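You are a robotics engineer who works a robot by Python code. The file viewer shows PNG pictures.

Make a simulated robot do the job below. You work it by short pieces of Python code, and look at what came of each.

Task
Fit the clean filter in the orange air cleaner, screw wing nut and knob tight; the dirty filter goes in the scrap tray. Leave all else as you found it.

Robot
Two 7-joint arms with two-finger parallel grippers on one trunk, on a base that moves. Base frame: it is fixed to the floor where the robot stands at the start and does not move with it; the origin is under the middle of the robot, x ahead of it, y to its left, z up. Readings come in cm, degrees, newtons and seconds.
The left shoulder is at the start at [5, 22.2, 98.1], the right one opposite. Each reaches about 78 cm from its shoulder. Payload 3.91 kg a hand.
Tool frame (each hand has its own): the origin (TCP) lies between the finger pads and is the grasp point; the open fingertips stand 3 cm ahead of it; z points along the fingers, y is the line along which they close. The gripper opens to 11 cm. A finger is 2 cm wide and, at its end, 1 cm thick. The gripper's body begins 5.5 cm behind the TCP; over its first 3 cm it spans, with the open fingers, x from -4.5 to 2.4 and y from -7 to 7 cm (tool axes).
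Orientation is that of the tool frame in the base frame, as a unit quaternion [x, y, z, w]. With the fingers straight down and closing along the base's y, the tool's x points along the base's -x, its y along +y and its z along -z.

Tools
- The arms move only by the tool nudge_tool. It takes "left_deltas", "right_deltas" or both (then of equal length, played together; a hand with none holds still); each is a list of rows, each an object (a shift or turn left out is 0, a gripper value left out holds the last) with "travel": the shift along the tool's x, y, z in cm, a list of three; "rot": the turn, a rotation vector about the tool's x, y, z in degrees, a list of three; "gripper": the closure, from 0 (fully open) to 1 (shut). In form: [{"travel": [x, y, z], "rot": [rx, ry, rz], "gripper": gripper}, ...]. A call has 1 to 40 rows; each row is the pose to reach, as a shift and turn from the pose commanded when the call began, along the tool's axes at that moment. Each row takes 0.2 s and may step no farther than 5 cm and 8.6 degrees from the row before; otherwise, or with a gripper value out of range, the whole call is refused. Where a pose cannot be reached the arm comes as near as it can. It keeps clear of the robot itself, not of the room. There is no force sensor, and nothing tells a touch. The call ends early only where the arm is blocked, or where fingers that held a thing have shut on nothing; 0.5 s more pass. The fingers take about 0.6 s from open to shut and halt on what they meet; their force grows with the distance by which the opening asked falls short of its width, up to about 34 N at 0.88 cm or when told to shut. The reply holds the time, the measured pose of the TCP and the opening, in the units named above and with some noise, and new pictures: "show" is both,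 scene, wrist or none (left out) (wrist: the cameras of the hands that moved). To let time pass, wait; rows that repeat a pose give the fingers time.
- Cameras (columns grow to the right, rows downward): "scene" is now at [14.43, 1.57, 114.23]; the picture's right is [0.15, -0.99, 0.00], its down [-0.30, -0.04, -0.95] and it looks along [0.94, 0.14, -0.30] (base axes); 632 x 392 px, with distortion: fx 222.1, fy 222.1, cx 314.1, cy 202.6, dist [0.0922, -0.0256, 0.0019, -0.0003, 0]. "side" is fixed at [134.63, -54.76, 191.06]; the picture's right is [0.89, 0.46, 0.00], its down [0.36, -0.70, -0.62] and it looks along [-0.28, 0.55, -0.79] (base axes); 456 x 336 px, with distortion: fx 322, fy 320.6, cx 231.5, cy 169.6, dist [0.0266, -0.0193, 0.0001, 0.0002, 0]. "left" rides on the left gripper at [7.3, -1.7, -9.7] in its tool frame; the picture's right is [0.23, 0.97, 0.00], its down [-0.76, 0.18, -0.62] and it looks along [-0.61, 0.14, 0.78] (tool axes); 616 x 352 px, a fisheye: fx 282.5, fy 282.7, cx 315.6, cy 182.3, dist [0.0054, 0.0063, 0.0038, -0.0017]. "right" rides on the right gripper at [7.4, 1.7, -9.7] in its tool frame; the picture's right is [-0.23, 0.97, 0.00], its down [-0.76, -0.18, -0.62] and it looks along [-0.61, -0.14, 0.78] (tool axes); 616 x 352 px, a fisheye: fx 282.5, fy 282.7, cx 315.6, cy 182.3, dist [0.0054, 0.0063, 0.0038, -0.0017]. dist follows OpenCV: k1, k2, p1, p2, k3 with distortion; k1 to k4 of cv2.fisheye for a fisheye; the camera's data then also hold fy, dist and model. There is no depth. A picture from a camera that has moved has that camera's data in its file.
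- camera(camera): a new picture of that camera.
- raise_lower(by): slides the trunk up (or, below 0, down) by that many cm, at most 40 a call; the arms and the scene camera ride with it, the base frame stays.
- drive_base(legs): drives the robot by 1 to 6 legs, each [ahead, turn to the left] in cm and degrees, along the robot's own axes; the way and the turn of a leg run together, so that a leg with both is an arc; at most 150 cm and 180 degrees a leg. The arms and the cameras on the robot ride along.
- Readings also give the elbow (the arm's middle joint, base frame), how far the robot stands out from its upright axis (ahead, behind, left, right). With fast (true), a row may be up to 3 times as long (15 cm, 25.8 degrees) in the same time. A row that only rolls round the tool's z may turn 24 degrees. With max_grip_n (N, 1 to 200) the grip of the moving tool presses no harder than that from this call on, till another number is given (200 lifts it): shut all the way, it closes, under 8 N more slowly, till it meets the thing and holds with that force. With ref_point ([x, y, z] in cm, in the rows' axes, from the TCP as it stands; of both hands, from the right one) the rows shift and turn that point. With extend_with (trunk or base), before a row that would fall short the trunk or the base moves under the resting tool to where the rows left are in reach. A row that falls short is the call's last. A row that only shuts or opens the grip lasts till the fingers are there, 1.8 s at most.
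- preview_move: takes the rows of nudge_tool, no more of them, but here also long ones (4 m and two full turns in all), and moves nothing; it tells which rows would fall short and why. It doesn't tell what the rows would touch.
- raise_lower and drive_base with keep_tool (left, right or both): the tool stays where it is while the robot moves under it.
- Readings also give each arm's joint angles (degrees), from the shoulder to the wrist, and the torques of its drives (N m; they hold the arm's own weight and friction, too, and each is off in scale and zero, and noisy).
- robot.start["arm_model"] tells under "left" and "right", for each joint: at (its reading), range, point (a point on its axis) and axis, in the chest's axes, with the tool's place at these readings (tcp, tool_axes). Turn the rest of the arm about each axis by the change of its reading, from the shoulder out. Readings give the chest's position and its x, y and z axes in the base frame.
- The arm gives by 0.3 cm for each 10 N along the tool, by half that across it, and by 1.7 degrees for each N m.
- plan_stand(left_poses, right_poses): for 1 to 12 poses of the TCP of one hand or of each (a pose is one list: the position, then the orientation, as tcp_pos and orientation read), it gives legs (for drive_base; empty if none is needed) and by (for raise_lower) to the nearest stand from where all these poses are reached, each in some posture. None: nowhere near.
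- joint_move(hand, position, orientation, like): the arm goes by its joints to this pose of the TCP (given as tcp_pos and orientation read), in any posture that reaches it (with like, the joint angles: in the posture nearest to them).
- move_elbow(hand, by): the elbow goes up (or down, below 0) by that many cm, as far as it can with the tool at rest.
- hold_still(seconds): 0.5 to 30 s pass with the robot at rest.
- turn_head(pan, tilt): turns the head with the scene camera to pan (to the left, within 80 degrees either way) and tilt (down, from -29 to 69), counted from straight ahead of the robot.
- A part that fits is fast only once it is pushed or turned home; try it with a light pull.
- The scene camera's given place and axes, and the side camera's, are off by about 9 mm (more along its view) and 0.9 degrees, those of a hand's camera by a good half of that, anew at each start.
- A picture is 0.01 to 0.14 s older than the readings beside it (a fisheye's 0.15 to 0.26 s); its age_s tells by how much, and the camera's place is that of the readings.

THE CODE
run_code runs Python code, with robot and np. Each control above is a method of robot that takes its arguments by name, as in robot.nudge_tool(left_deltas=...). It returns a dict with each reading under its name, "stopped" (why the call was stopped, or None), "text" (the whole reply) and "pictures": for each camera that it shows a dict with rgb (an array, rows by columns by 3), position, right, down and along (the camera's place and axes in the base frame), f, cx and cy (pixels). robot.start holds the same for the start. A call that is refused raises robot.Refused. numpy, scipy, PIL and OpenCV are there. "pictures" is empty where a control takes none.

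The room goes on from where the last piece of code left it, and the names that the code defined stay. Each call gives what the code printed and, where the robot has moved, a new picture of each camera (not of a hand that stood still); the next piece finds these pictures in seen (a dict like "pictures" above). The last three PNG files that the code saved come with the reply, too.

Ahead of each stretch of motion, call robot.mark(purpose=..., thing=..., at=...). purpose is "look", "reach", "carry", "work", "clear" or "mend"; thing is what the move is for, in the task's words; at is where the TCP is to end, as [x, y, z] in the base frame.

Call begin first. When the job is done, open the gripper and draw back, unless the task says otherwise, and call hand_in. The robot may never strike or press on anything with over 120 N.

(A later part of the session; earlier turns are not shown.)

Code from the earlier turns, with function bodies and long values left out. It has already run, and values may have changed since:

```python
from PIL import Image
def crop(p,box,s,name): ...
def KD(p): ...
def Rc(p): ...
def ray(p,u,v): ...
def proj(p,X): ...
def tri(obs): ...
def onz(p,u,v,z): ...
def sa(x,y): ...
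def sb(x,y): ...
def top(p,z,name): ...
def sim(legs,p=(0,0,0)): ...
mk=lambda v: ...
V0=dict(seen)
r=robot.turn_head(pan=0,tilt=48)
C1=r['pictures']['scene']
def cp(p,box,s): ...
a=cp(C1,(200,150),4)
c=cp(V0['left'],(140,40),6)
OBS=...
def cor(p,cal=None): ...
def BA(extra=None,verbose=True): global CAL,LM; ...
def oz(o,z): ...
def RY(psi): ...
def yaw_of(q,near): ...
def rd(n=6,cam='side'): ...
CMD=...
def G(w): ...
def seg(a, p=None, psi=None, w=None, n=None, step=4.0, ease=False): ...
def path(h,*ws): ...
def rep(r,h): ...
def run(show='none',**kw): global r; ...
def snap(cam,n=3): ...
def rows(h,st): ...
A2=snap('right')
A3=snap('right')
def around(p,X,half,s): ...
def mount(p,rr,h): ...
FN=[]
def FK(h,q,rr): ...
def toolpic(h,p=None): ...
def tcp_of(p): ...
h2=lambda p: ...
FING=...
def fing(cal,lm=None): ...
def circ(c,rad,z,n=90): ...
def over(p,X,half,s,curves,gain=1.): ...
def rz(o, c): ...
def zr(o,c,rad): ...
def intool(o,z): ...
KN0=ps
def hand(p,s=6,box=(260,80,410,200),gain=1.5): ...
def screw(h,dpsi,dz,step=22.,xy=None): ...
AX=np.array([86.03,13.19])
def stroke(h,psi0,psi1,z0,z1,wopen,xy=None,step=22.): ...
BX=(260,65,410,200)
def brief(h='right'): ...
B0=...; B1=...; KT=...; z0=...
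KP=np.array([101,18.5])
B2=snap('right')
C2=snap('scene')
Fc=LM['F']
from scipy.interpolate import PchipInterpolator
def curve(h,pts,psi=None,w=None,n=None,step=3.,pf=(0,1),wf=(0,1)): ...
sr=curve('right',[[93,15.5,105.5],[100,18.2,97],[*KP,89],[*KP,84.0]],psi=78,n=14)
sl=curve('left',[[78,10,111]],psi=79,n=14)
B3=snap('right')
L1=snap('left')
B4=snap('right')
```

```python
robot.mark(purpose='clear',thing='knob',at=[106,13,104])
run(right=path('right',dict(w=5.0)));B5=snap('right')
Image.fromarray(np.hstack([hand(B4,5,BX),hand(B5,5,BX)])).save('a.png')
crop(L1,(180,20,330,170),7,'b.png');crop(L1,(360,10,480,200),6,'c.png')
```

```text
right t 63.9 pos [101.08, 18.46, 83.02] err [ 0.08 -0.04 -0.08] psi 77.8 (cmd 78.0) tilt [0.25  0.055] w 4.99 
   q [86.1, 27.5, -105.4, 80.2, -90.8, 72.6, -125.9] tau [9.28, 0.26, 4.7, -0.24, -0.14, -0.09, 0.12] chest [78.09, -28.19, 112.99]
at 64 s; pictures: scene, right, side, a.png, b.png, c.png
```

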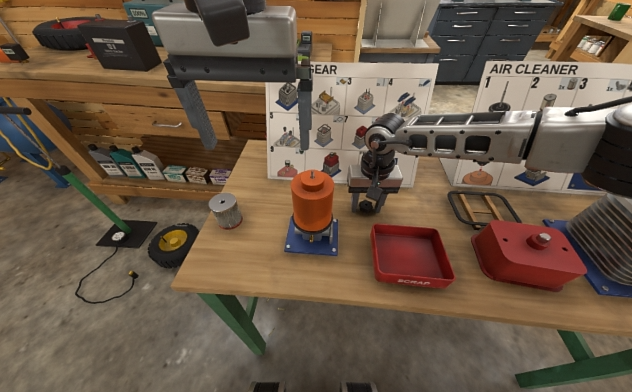

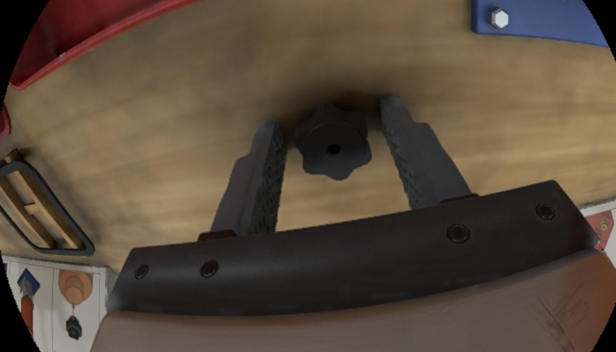

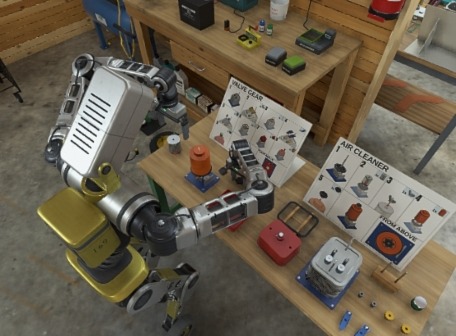

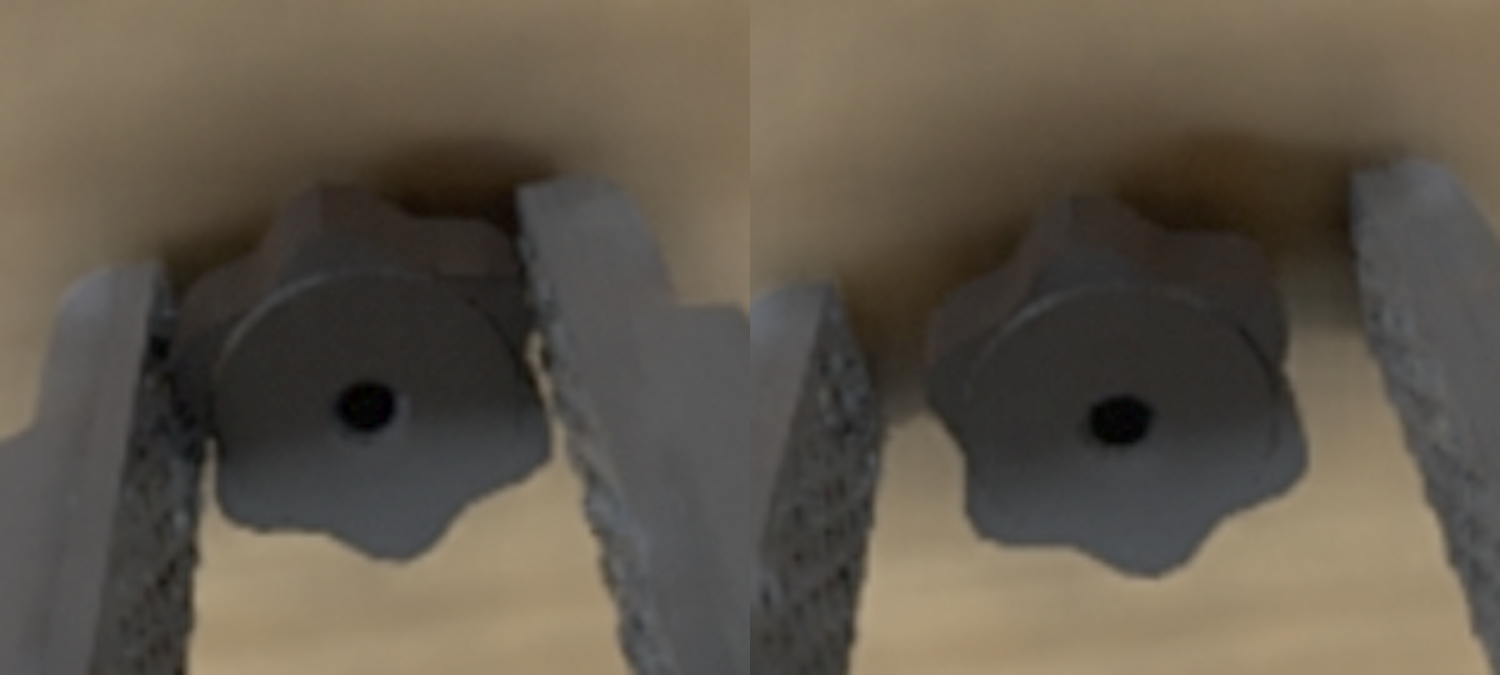

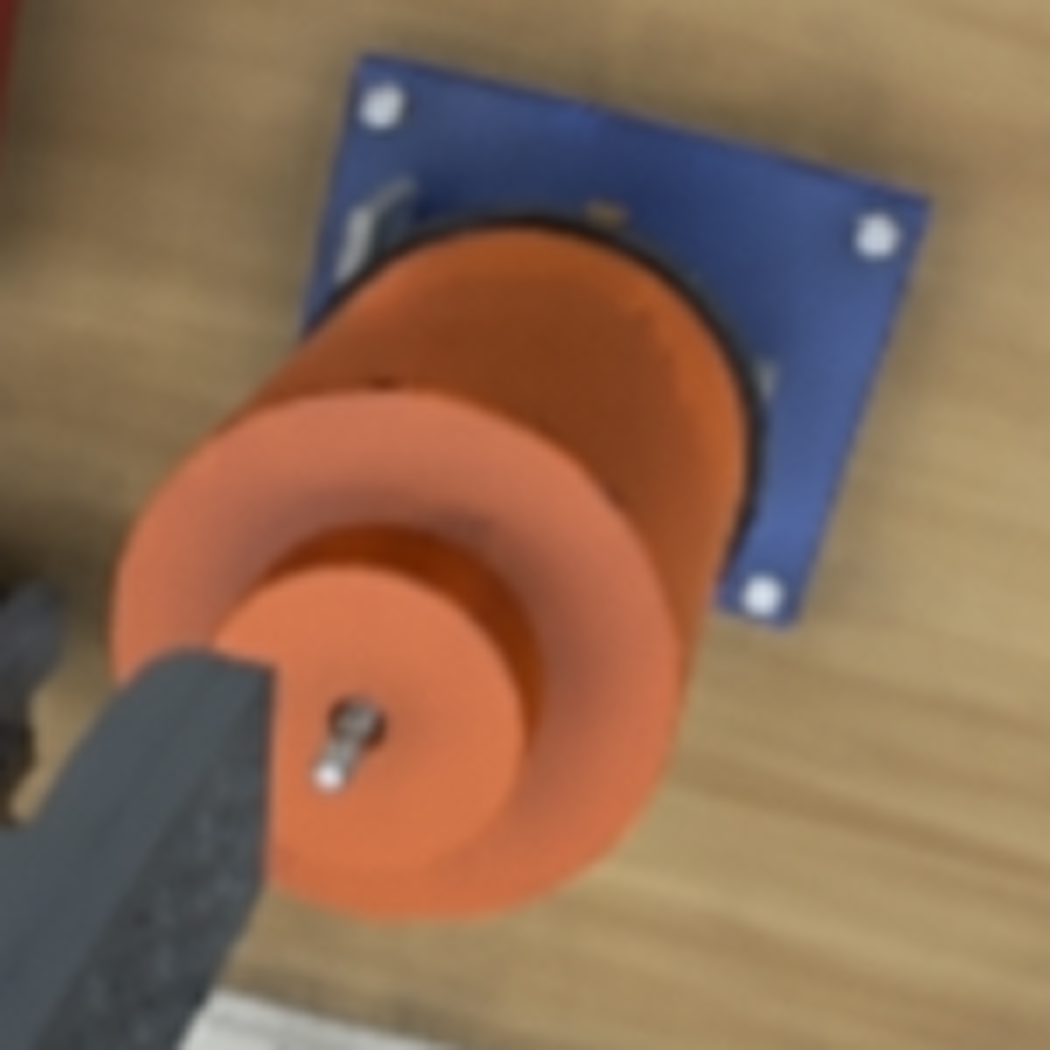

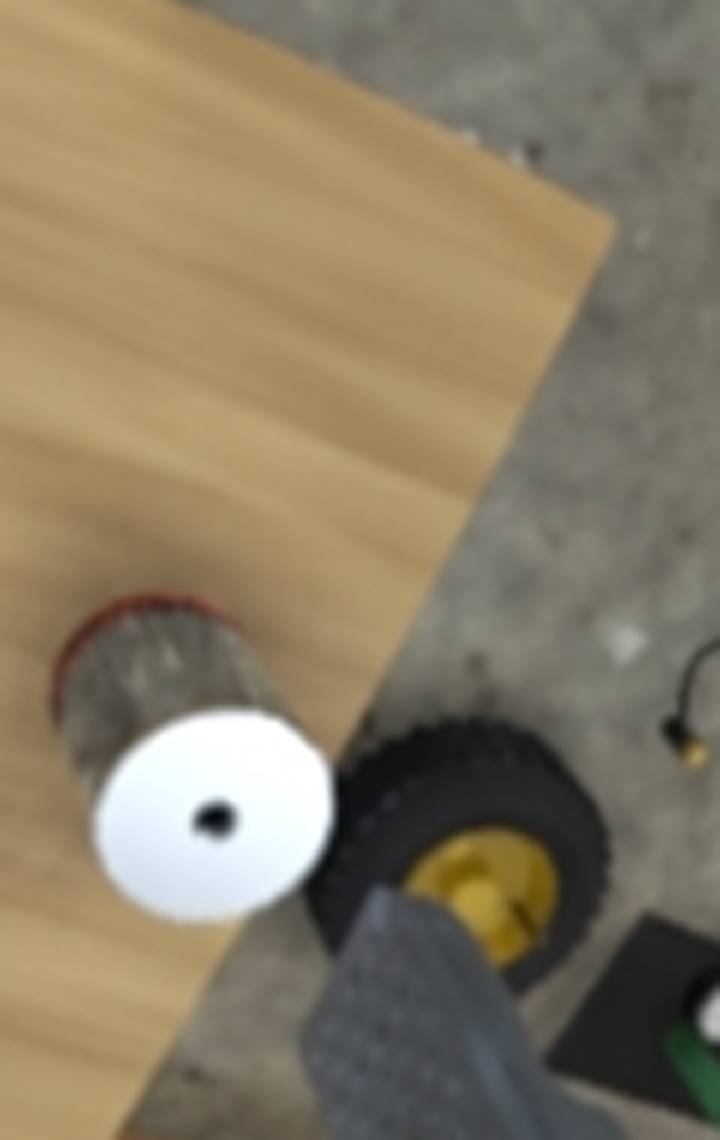

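```python
lb=cp(L1,(180,20),7);lc=cp(L1,(360,10),6);b2=cp(B2,(250,10),6);c2=cp(C2,(280,125),10)
OBS['B2']+=[lb(381,106),b2(111,168)];OBS['B1']+=[lb(876,237)];OBS['B4']+=[lb(761,594)];OBS['P1']+=[lb(936,202)];OBS['P2']+=[lb(358,57),b2(57,162)]
OBS['F']+=[lc(214,819)];OBS['TC']+=[lc(619,220)];OBS['B3']+=[(B5,500.3,18.6)]
OBS['H']=[lb(356,723),b2(474,527),c2(323,522)];OBS['T']=[lb(328,776),c2(322,460),FN[0](311,283)]
FING+=[('left',1,-5.5,lb(274,664)),('left',-1,-5.5,lb(268,876)),('left',1,5.5,lc(378,884)),('left',-1,5.5,lc(298,1047))]
def ex(cal,lm):
    return fing(cal)+list((lm['H'][:2]-lm['K'][:2])/.04)+list((lm['T'][:2]-lm['K'][:2])/.02)+list((lm['K'][:2]-AX)/.04)
BA(extra=ex)
for h,x,y,o in FING[8:]:
    oo,dd=ray(cor(toolpic(h)),*o[1:]);print(x,y,oo+dd*(3-oo[2])/dd[2])
robot.mark(purpose='reach',thing='orange air cleaner cover',at=[*map(float,AX),97.3])
sr=curve('right',[[*KP,88],[108,12,104]],psi=10,n=11,pf=(.2,1))
sl=path('left',dict(n=4))+curve('left',[[85,12.8,106.5],[*AX,102.5]],n=7,w=10.4)
run(right=sr,left=sl);L2=snap('left')
crop(L2,(190,0,450,220),5,'a.png')
```

```text
K [ 86.084  13.205 100.423] [('scene', 0.4), ('right', 0.8), ('left', 0.3), ('side', 0.3), ('scene', 0.3), ('right', 0.4), ('right', 1.5), ('right', 0.8), ('right', 3.5)]
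F [67.    21.768 86.92 ] [('scene', 0.8), ('right', 0.1), ('left', 0.4), ('side', 0.2), ('scene', 0.7), ('right', 0.9), ('left', 0.1)]
B1 [80.087 10.745 81.331] [('scene', 0.5), ('right', 0.1), ('left', 0.3), ('side', 0.3), ('scene', 0.1), ('left', 0.4)]
B2 [89.83   7.954 81.362] [('scene', 0.3), ('right', 0.4), ('left', 0.1), ('side', 0.5), ('right', 0.5), ('right', 0.4), ('left', 0.1), ('right', 68.5)]
B3 [92.147 15.705 81.062] [('scene', 0.6), ('right', 0.5), ('side', 0.8), ('right', 0.2), ('right', 1.2)]
B4 [82.441 18.721 80.956] [('left', 0.3), ('scene', 0.6), ('left', 0.1)]
P1 [78.998 10.157 80.537] [('scene', 0.1), ('right', 0.2), ('left', 0.1), ('side', 0.2), ('left', 0.2)]
P2 [90.535  7.137 80.216] [('scene', 0.2), ('right', 1.1), ('left', 0.4), ('side', 0.4), ('left', 0.6), ('right', 79.3)]
TC [56.541  7.432 79.663] [('left', 0.4), ('right', 0.9), ('right', 1.4), ('scene', 0.2), ('left', 0.4)]
H [86.036 13.138 98.475] [('left', 0.2), ('right', 1.8), ('scene', 0.2)]
T [86.083 13.211 99.796] [('left', 0.4), ('scene', 0.2), ('right', 0.4)]
{'scene': array([ 0.493, -0.073, -0.585,  0.17 , -0.247, -0.051]), 'side': array([-0.059, -0.158,  0.59 ,  0.098,  0.472, -0.121]), 'left': array([-0.363, -0.296,  0.082,  0.202,  0.074, -0.019]), 'right': array([-0.711,  0.648,  0.984, -0.286, -0.267, -0.138])}
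sd {'K': array([0.02 , 0.019, 0.063]), 'F': array([0.071, 0.065, 0.112]), 'B1': array([0.049, 0.056, 0.143]), 'B2': array([0.033, 0.033, 0.146]), 'B3': array([0.037, 0.036, 0.085]), 'B4': array([0.072, 0.094, 0.195]), 'P1': array([0.05 , 0.067, 0.187]), 'P2': array([0.057, 0.071, 0.199]), 'TC': array([0.115, 0.08 , 0.158]), 'H': array([0.033, 0.048, 0.098]), 'T': array([0.024, 0.024, 0.081])}
1 -5.5 [ 0.949 -5.509  3.   ]
-1 -5.5 [-0.841 -5.472  3.   ]
1 5.5 [0.936 5.473 3.   ]
-1 5.5 [-1.017  5.52   3.   ]
left t 66.8 pos [86.29, 13.42, 102.41] err [ 0.26  0.23 -0.09] psi 78.9 (cmd 79.0) tilt [-0.218  0.266] w 10.38 
   q [109.3, 13.4, -98.5, 90.2, -71.4, 86.5, -105.2] tau [12.34, 1.21, 5.38, -1.92, -0.05, -0.07, 0.1] chest [78.1, -28.19, 113.02]
right t 66.8 pos [108.0, 12.2, 104.16] err [0.   0.2  0.16] psi 9.9 (cmd 10.0) tilt [0.114 0.01 ] w 4.99 
   q [110.7, 46.5, -99.2, 97.7, -75.2, 94.0, -60.5] tau [8.11, -1.18, 4.78, -0.62, 0.0, -0.13, 0.15] chest [78.1, -28.19, 113.02]
at 67 s; pictures: scene, right, left, side, a.png
```

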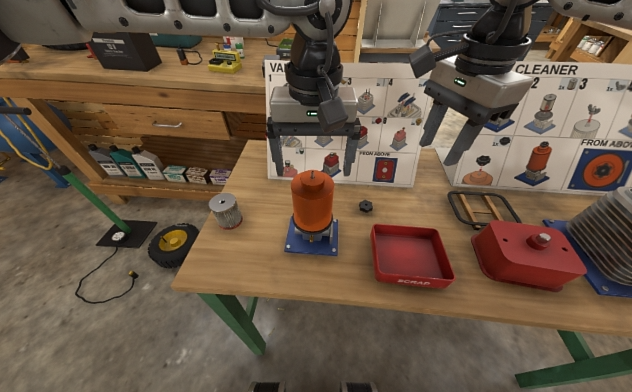

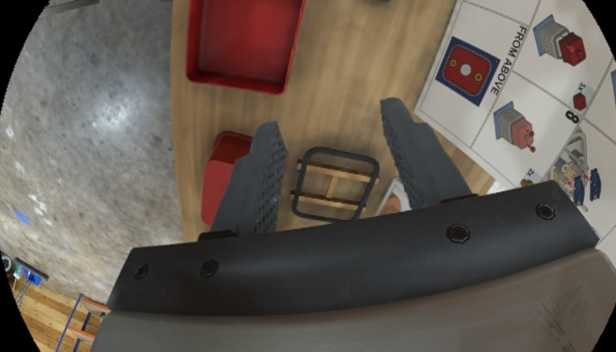

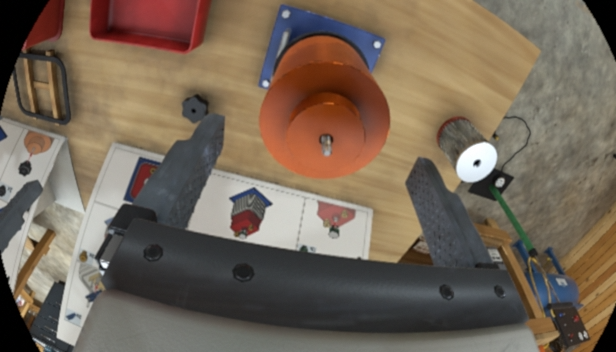

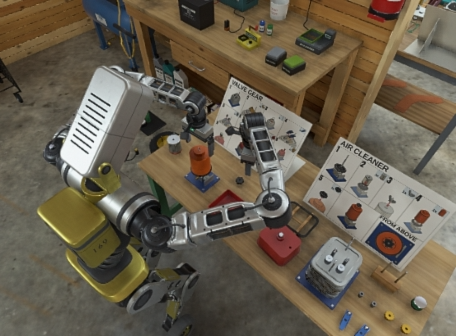

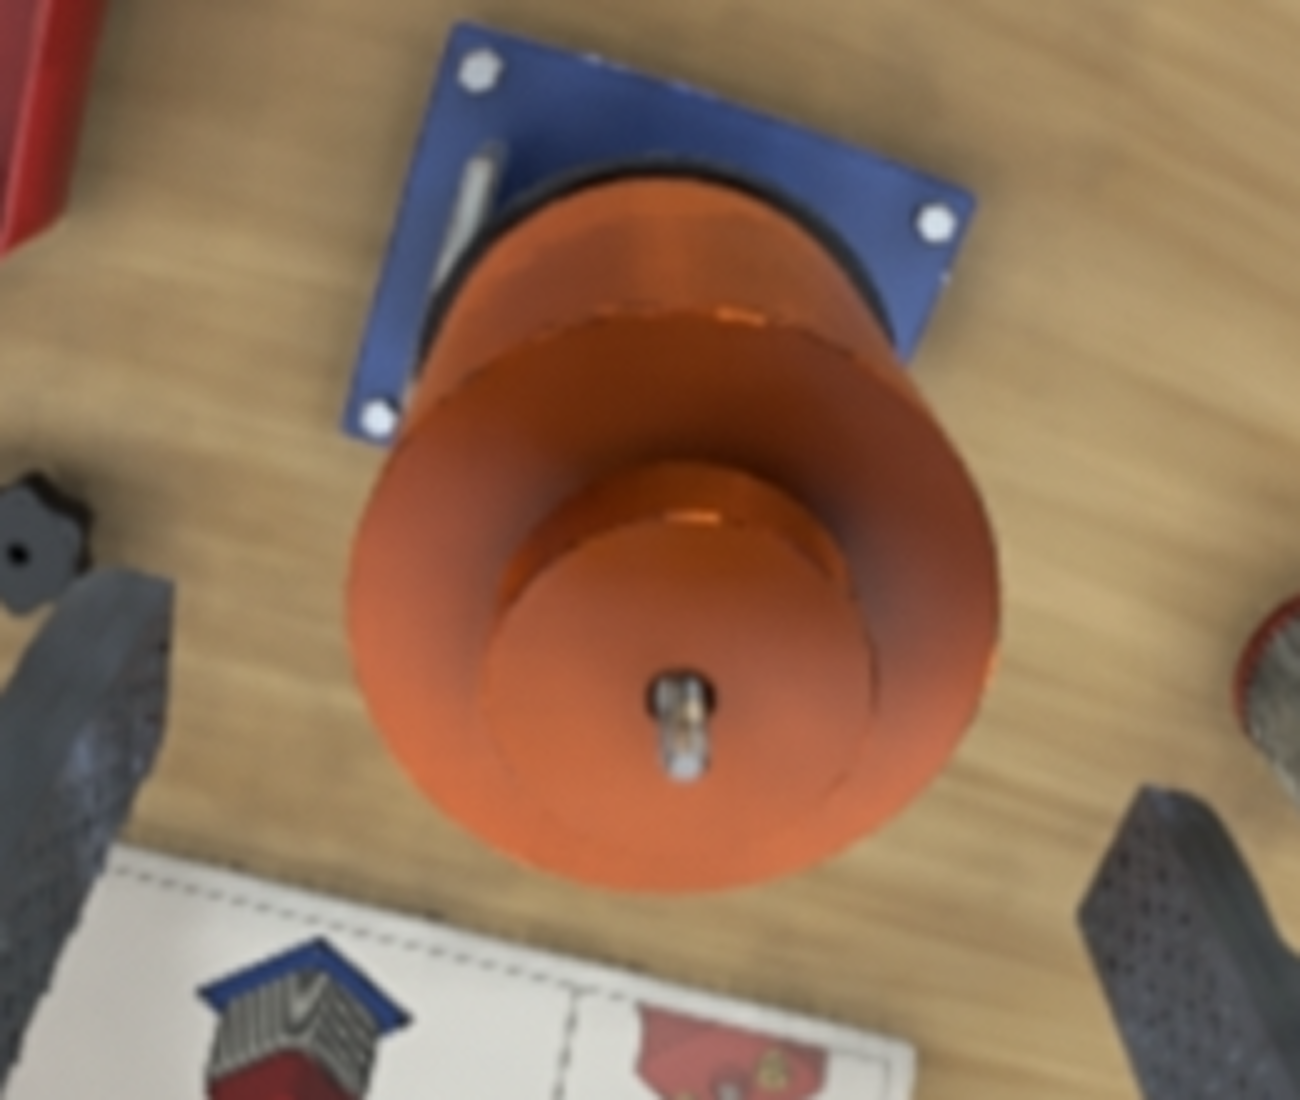

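```python
OBS['B3'].append(OBS['B2'].pop());OBS['P2'].pop()
l2=cp(L2,(190,0),5)
OBS['B2']+=[l2(479,70)];OBS['B1']+=[l2(936,223)];OBS['B3']+=[l2(378,418)];OBS['P1']+=[l2(978,194)];OBS['P2']+=[l2(454,20)]
OBS['H']+=[l2(681,700)];OBS['T']+=[l2(684,763)];OBS['F']+=[(L2,477,162.5)]
OBS['KN']=[l2(17,553),(B5,260+(1120-750+.5)/5-.5,65+420.5/5-.5)]
FING+=[('left',1,-5.19,l2(174,582)),('left',-1,-5.19,l2(168,732)),('left',1,5.19,l2(1143,786)),('left',-1,5.19,l2(1076,917))]
BA(extra=ex)
print(tcp_of(L2)[0], intool(l2(684,763),102.41-LM['T'][2]), intool(l2(681,700),102.41-LM['H'][2]))
run(left=path('left',dict(p=[AX[0]-.05,AX[1]-.08,97.3],n=4)));L3=snap('left')
LB=(245,90,405,235)
Image.fromarray(hand(L3,7,LB,1.2)).save('a.png')
```

```text
K [ 86.062  13.187 100.329] [('scene', 0.3), ('right', 0.7), ('left', 0.3), ('side', 0.2), ('scene', 0.4), ('right', 0.2), ('right', 1.2), ('right', 0.5), ('right', 3.7)]
F [66.854 21.652 86.791] [('scene', 0.7), ('right', 0.3), ('left', 0.3), ('side', 0.1), ('scene', 0.4), ('right', 0.8), ('left', 0.3), ('left', 0.4)]
B1 [80.036 10.659 81.099] [('scene', 0.5), ('right', 0.2), ('left', 0.6), ('side', 0.4), ('scene', 0.1), ('left', 0.3), ('left', 0.5)]
B2 [89.848  7.861 81.041] [('scene', 0.1), ('right', 0.1), ('left', 0.1), ('side', 0.4), ('right', 0.4), ('right', 0.6), ('left', 0.2), ('left', 0.2)]
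B3 [92.112 15.713 80.96 ] [('scene', 0.1), ('right', 0.3), ('side', 0.5), ('right', 0.3), ('right', 1.7), ('right', 0.9), ('left', 1.1)]
B4 [82.371 18.619 80.715] [('left', 0.1), ('scene', 0.4), ('left', 0.1)]
P1 [78.952 10.051 80.269] [('scene', 0.2), ('right', 0.1), ('left', 0.3), ('side', 0.1), ('left', 0.2), ('left', 0.2)]
P2 [90.474  6.865 80.258] [('scene', 0.1), ('right', 0.3), ('left', 0.3), ('side', 0.2), ('left', 0.4), ('left', 0.4)]
TC [56.397  7.211 79.511] [('left', 0.4), ('right', 0.9), ('right', 1.1), ('scene', 0.2), ('left', 0.5)]
H [86.03  13.154 98.419] [('left', 0.6), ('right', 1.7), ('scene', 0.2), ('left', 1.5)]
T [86.064 13.19  99.752] [('left', 0.6), ('scene', 0.1), ('right', 0.4), ('left', 0.7)]
KN [101.223  18.648  81.566] [('left', 1.3), ('right', 1.0)]
{'scene': array([ 0.424, -0.024, -0.883,  0.074, -0.164, -0.176]), 'side': array([ 0.026, -0.177,  0.25 ,  0.031,  0.418, -0.171]), 'left': array([-0.395, -0.25 ,  0.066,  0.501,  0.261, -0.078]), 'right': array([-0.738,  0.672,  0.982, -0.258, -0.122, -0.435])}
sd {'K': array([0.018, 0.018, 0.057]), 'F': array([0.061, 0.055, 0.087]), 'B1': array([0.041, 0.048, 0.119]), 'B2': array([0.029, 0.03 , 0.127]), 'B3': array([0.028, 0.033, 0.074]), 'B4': array([0.068, 0.09 , 0.184]), 'P1': array([0.044, 0.053, 0.146]), 'P2': array([0.04 , 0.046, 0.158]), 'TC': array([0.1  , 0.072, 0.148]), 'H': array([0.026, 0.039, 0.084]), 'T': array([0.02 , 0.023, 0.065]), 'KN': array([0.08 , 0.167, 0.275])}
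[ 86.297  13.321 102.473] [0.181 0.179 2.658] [0.166 0.197 3.991]
left t 68.1 pos [86.46, 13.18, 97.22] err [ 0.48  0.07 -0.08] psi 78.8 (cmd 79.0) tilt [-0.145  0.177] w 10.38 
   q [104.4, 13.3, -101.7, 92.5, -76.4, 81.5, -103.2] tau [12.39, 1.2, 5.7, -1.19, -0.08, -0.13, 0.1] chest [78.1, -28.19, 113.03]
at 68 s; pictures: scene, left, side, a.png
```

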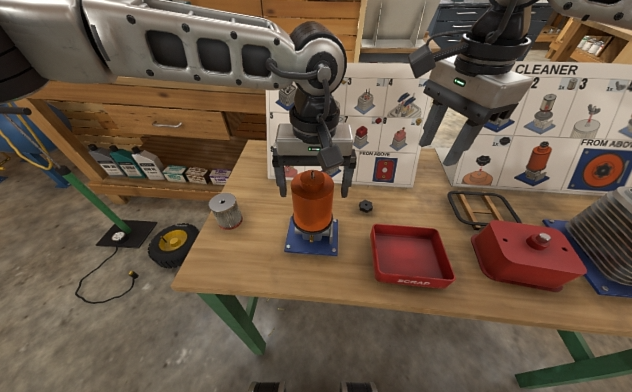

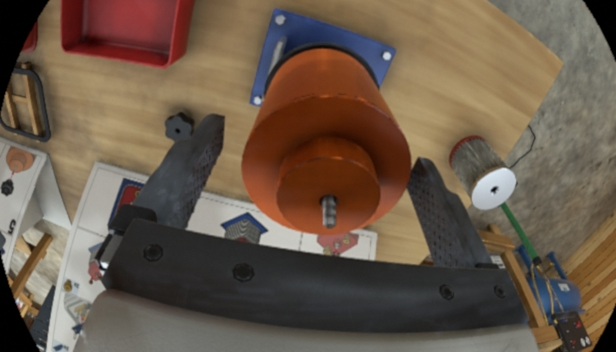

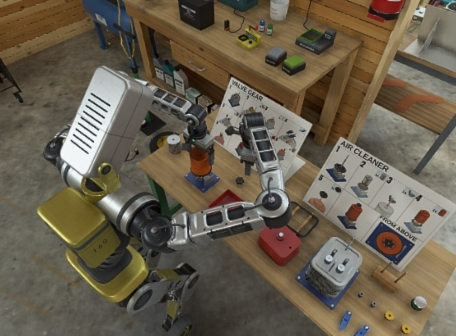

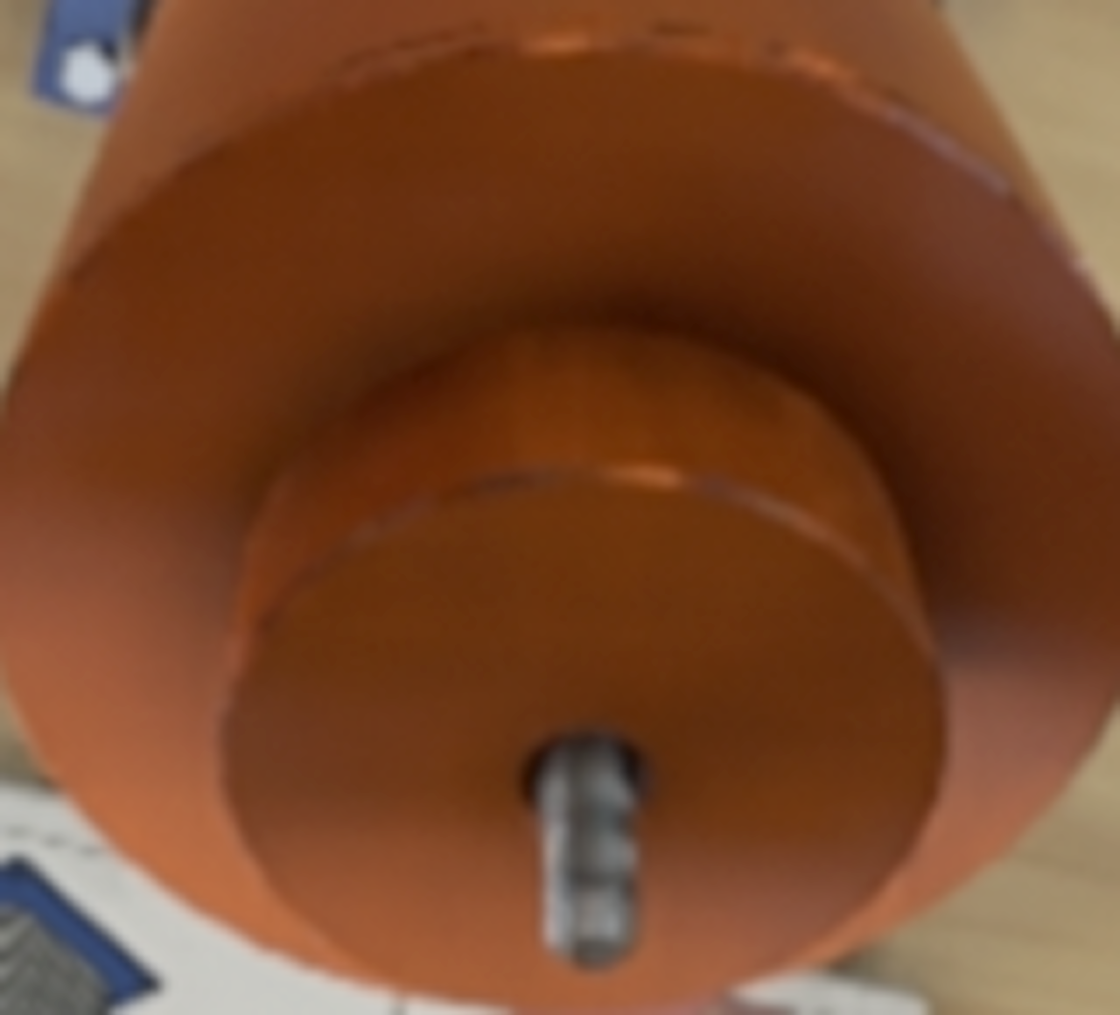

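```python
l3=cp(L3,LB[:2],7)
print(tcp_of(L3)[0],intool(l3(592,935),97.25-LM['T'][2]),intool(l3(584,777),97.25-LM['H'][2]))
p=CMD['left']['p']+[-.36,0,0]
run(left=path('left',dict(p=p,w=9.0,n=2),dict(w=0)),max_grip_n=22);L4=snap('left')
Image.fromarray(hand(L4,7,LB,1.2)).save('a.png');print(tcp_of(L4)[0])
```

```text
[86.373 13.106 97.218] [ 0.413  0.045 -2.502] [ 0.31   0.079 -1.169]
left t 69.5 pos [85.85, 13.04, 97.11] err [ 0.23 -0.07 -0.19] psi 78.8 (cmd 79.0) tilt [0.016 0.161] w 7.88 
   q [104.5, 14.3, -101.7, 93.6, -76.6, 81.3, -103.2] tau [12.49, 2.02, 5.05, -1.16, -0.1, 0.63, 0.04] chest [78.13, -28.19, 113.02]
[85.899 13.103 97.402]
at 70 s; pictures: scene, left, side, a.png
```

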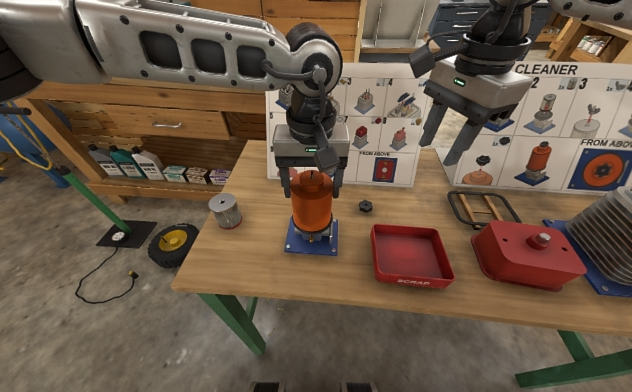

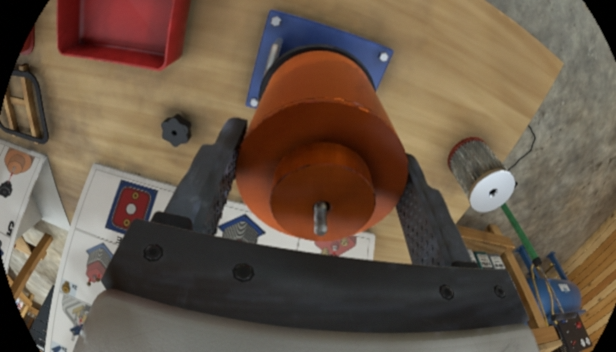

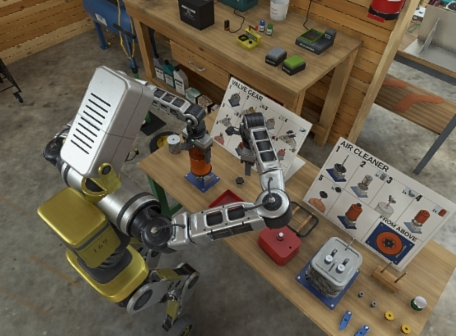

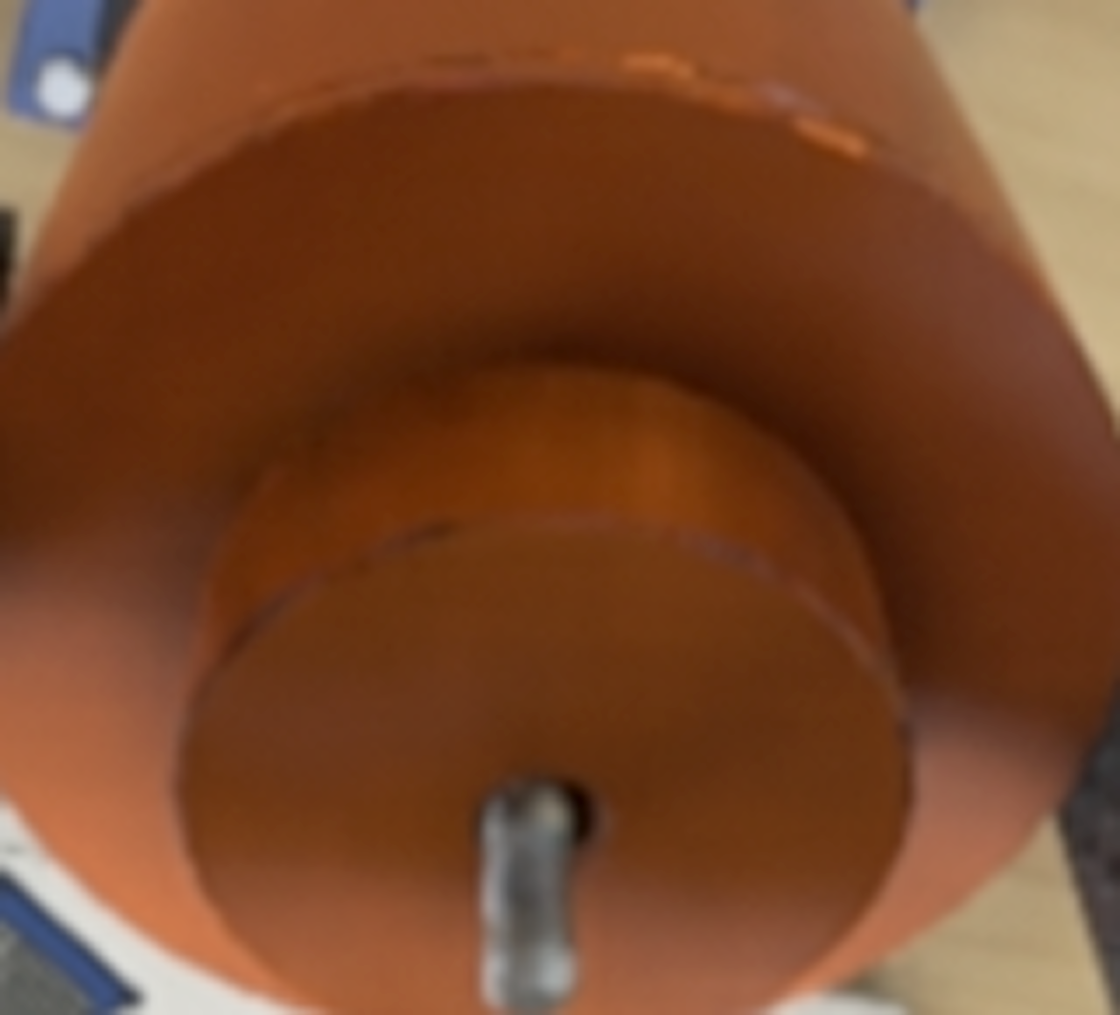

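```python
CP=np.array([71.8,11.]);LBIAS=np.array([.2,.05])
robot.mark(purpose='carry',thing='orange air cleaner cover',at=[71.8,11,90.4])
q=AX-LBIAS
st=path('left',dict(p=[*q,98.3],n=2),dict(p=[*q,111.2],n=6))
sv=dict(CMD['left']);CMD['left']=dict(sv,p=st[-1][0])
st2=curve('left',[[q[0]-.8,q[1]-.1,112.6],[79,12,113],[73,11.2,108],[*CP,101],[*CP,92.3]],n=13);CMD['left']=sv
print(robot.preview_move(left_deltas=rows('left',st+st2))['text'])
run(left=st);L5=snap('left');C3=snap('scene')
crop(C3,(250,60,390,270),5,'a.png');Image.fromarray(hand(L5,7,LB,1.2)).save('b.png')
```

```text
every row is in reach
left t 71.5 pos [85.91, 12.96, 111.22] err [ 0.08 -0.18  0.02] psi 78.7 (cmd 79.0) tilt [0.016 0.161] w 7.86 
   q [116.9, 12.5, -92.5, 83.6, -64.4, 96.2, -108.2] tau [12.49, 0.78, 5.46, -2.31, -0.09, -0.11, 0.1] chest [78.18, -28.22, 113.04]
at 72 s; pictures: scene, left, side, a.png, b.png
```

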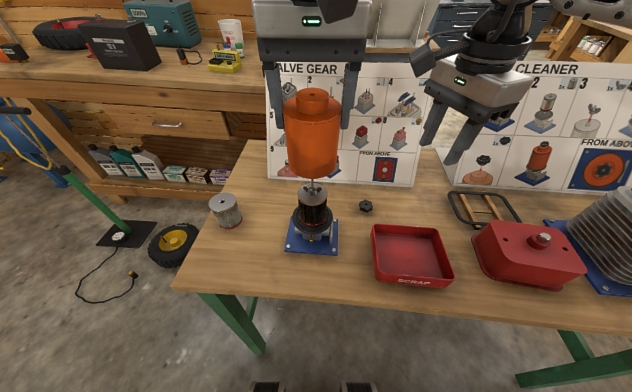

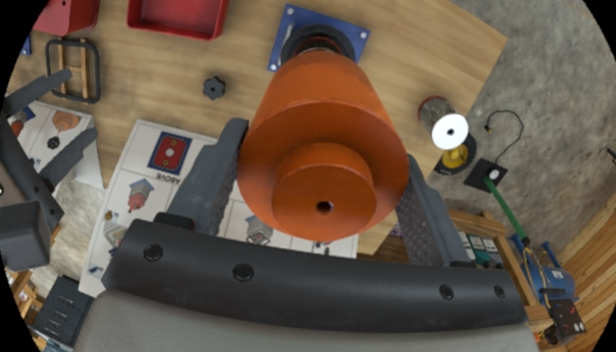

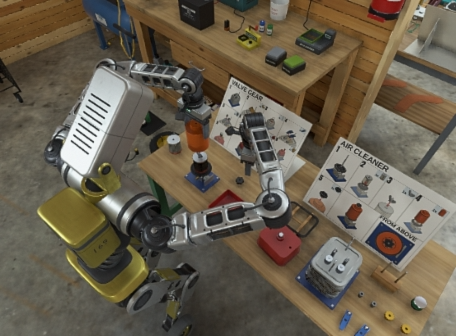

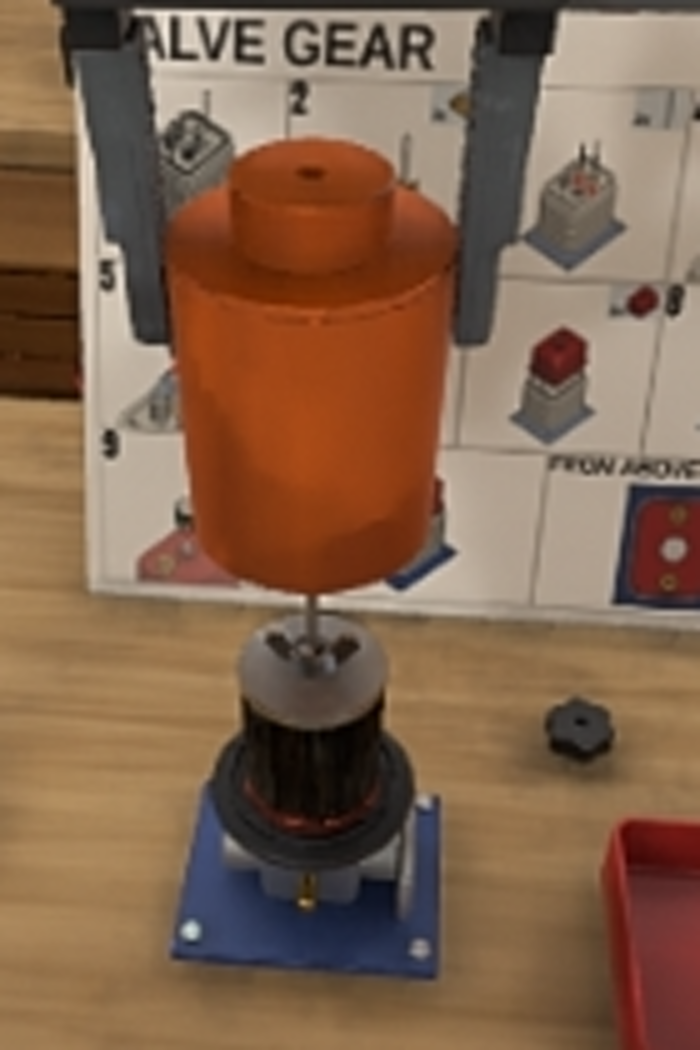

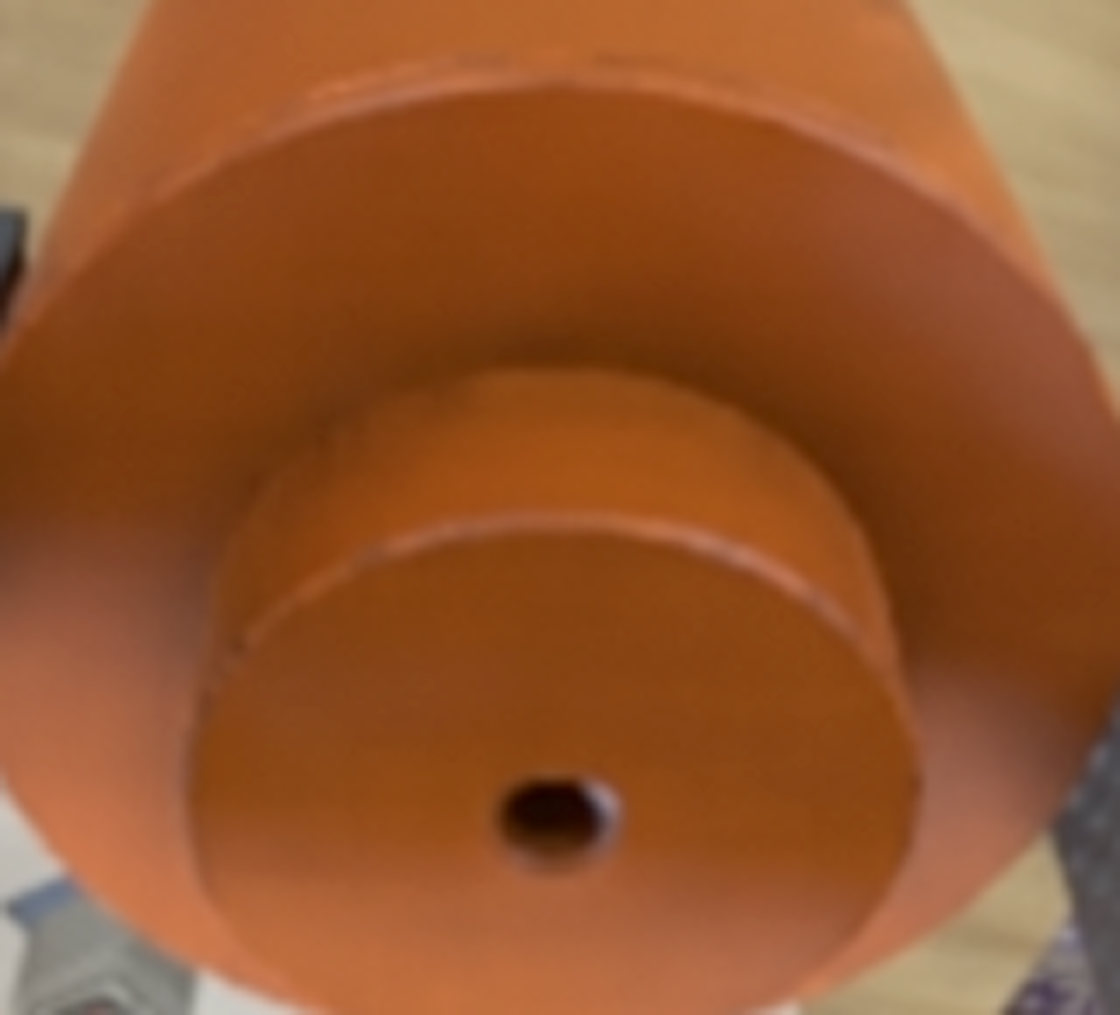

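```python
c3=cp(C3,(250,60),5);K=LM['K']
zb=zr(c3(312,594),np.array([85.9,13.0]),3.97);print('cover bottom',zb,111.22-zb)
print('filter top',zr(c3(312,728),K,2.83),rz(c3(238,672),K),rz(c3(388,672),K),'seal',zr(c3(310,830),K,2.83))
ZC=79.85+111.22-zb;print(ZC)
assert 89.5<ZC<91.3
run(left=st2)
run(left=path('left',dict(p=[*CP,ZC+.05],n=4)));L6=snap('left');C4=snap('scene')
crop(C4,(280,160,345,240),12,'a.png')
```

```text
cover bottom 101.6387868933499 9.581213106650097
filter top 93.85044076876872 (np.float64(2.848958880578668), np.float64(94.22724083171529)) (np.float64(2.9131991068078684), np.float64(94.16113034620531)) seal 87.51169106654028
89.43121310665009
Traceback (most recent call last):
  File "code25", line 6, in <module>
    assert 89.5<ZC<91.3
           ^^^^^^^^^^^^
AssertionError
at 72 s; pictures: none, as the robot has not moved
```

```python
st2=curve('left',[[q[0]-2,q[1]-.3,112.0],[79,12,112],[73,11.2,107],[*CP,100],[*CP,90.8]],n=13)
run(left=st2)
run(left=path('left',dict(p=[*CP,89.65],n=3)));L6=snap('left');C4=snap('scene')
crop(C4,(280,160,345,240),12,'a.png')
```

```text
left t 74.5 pos [71.8, 10.8, 90.87] err [ 0.   -0.2   0.07] psi 78.8 (cmd 79.0) tilt [0.016 0.161] w 7.86 
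   q [99.4, 41.3, -107.4, 118.8, -89.3, 76.8, -103.7] tau [10.85, -0.77, 5.39, -0.6, 0.04, -0.03, 0.04] chest [78.12, -28.14, 113.1]
left t 75.6 pos [71.87, 10.81, 89.81] err [ 0.07 -0.19  0.16] psi 78.7 (cmd 79.0) tilt [0.016 0.161] w 7.86 
   q [98.0, 41.0, -108.1, 118.3, -90.9, 75.8, -103.6] tau [10.71, -0.64, 5.61, -0.34, -0.05, -0.09, 0.06] chest [78.12, -28.14, 113.1]
at 76 s; pictures: scene, left, side, a.png
```

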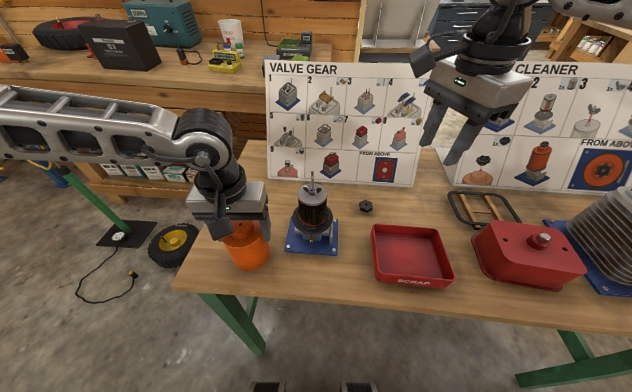

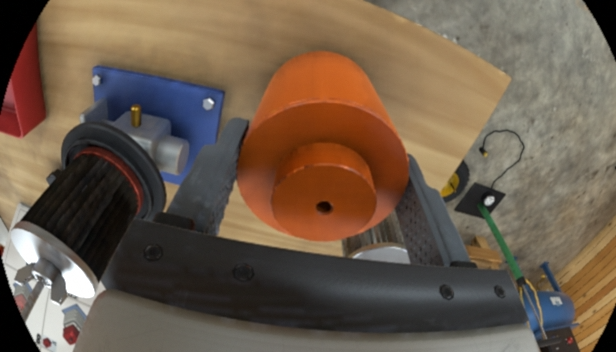

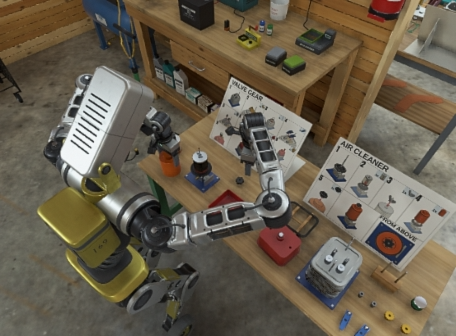

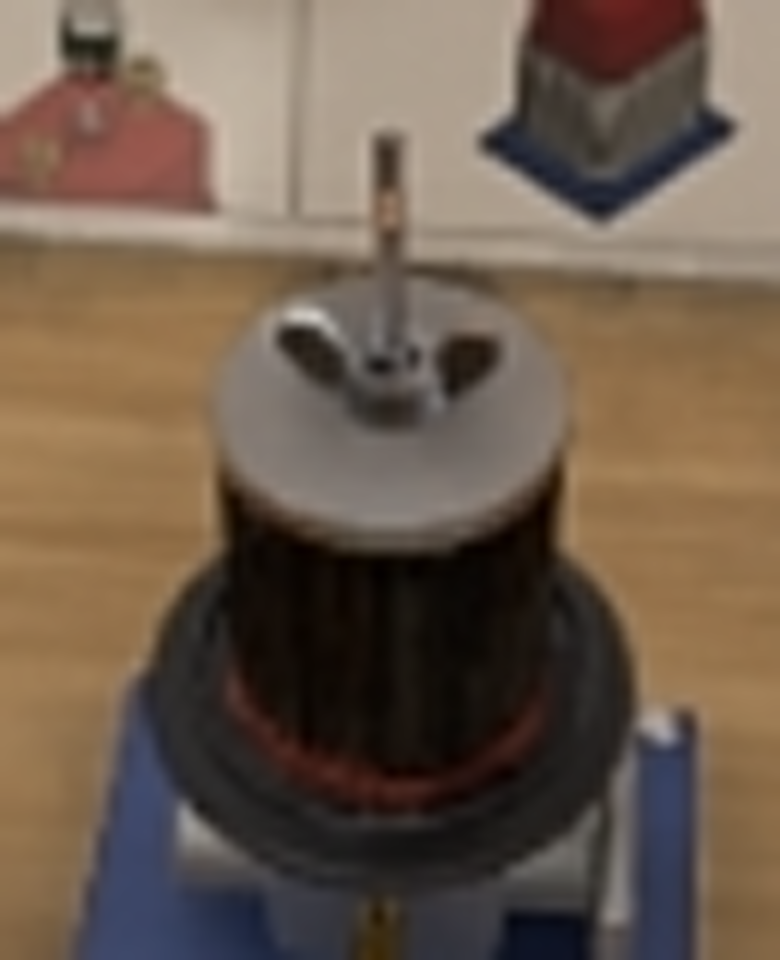

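```python
run(left=path('left',dict(p=[*CP,89.3],n=2)));L7=snap('left')
crop(L7,(0,100,200,352),5,'a.png')
```

```text
left t 76.2 pos [71.87, 10.87, 89.82] err [ 0.07 -0.13  0.52] psi 78.7 (cmd 79.0) tilt [0.177 0.145] w 7.86 
   q [97.8, 40.9, -108.1, 118.1, -91.0, 75.7, -103.8] tau [8.19, -1.33, 3.61, -0.16, -0.2, -0.31, 0.11] chest [78.11, -28.19, 113.12]
at 76 s; pictures: scene, side, a.png
```

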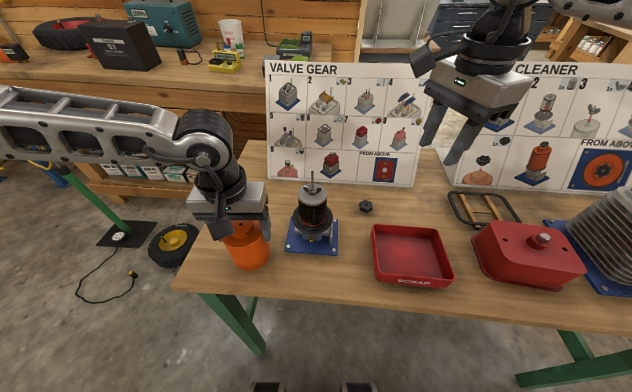

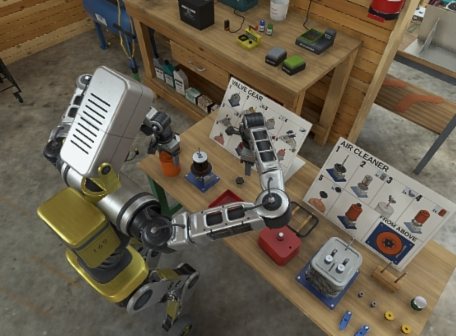

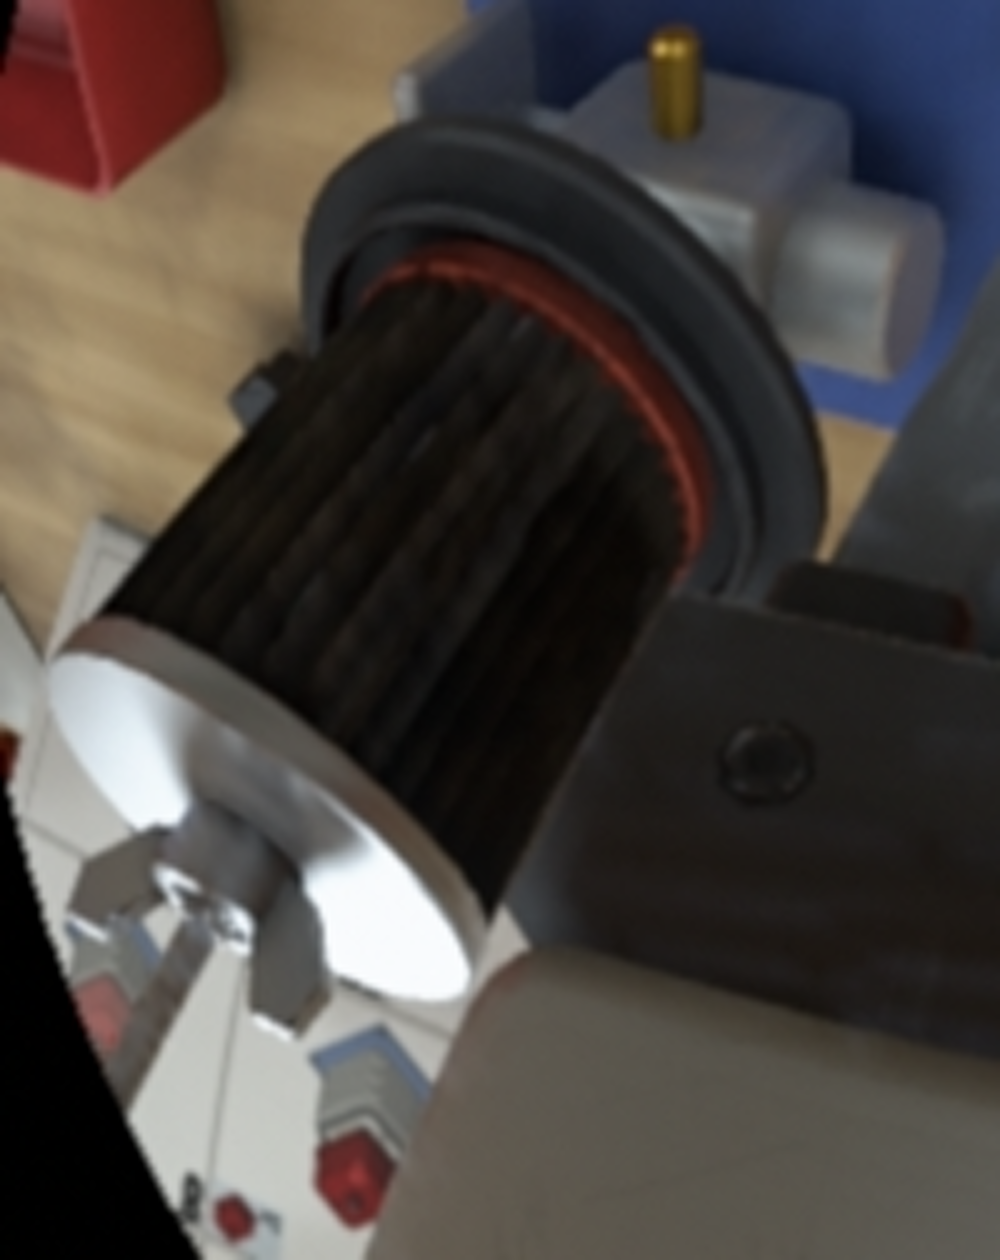

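```python
l7=cp(L7,(0,100),5);c4=cp(C4,(280,160),12)
def T3(*os): return tri([(cor(p),u,v) for p,u,v in os])
wl=T3(l7(278,1025),c4(296,317));wr=T3(l7(85,928),c4(484,336));hb=T3(l7(203,908),c4(390,358))
print(wl,wr,hb,np.degrees(np.arctan2(*(wr[0]-wl[0])[[1,0]])),np.linalg.norm(wr[0]-wl[0]))
print('hub top',rz(l7(155,868),K),rz(l7(250,948),K),'hub foot',rz(l7(193,803),K),rz(l7(300,880),K),'cap',rz(l7(52,668),K),rz(l7(468,990),K))
cs=[circ(K,2.85,94.1),circ(K,2.85,87.4),circ(K,4.4,87.3),circ(K,3.55,87.8),circ(K,.55,95.2,20)]
Image.fromarray(np.hstack([over(L7,[*K[:2],91],120,3,cs,1.6),over(C4,[*K[:2],91],36,10,cs,1.6)])).save('a.png')
```

```text
(array([84.661, 13.745, 95.889]), [0.03, 0.03]) (array([87.448, 12.926, 95.872]), [0.13, 0.13]) (array([86.078, 13.294, 95.139]), [0.01, 0.01]) -16.36750364333151 2.9046739772074
hub top (np.float64(0.5721361159596879), np.float64(95.13887371676493)) (np.float64(0.7234316939743535), np.float64(95.21661713969303)) hub foot (np.float64(0.5899326860555716), np.float64(94.28830806838074)) (np.float64(0.8440271572565358), np.float64(94.24037390485522)) cap (np.float64(2.649103562585143), np.float64(94.28741136207307)) (np.float64(3.0422916344935285), np.float64(94.3225485562016))
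at 76 s; pictures: a.png
```

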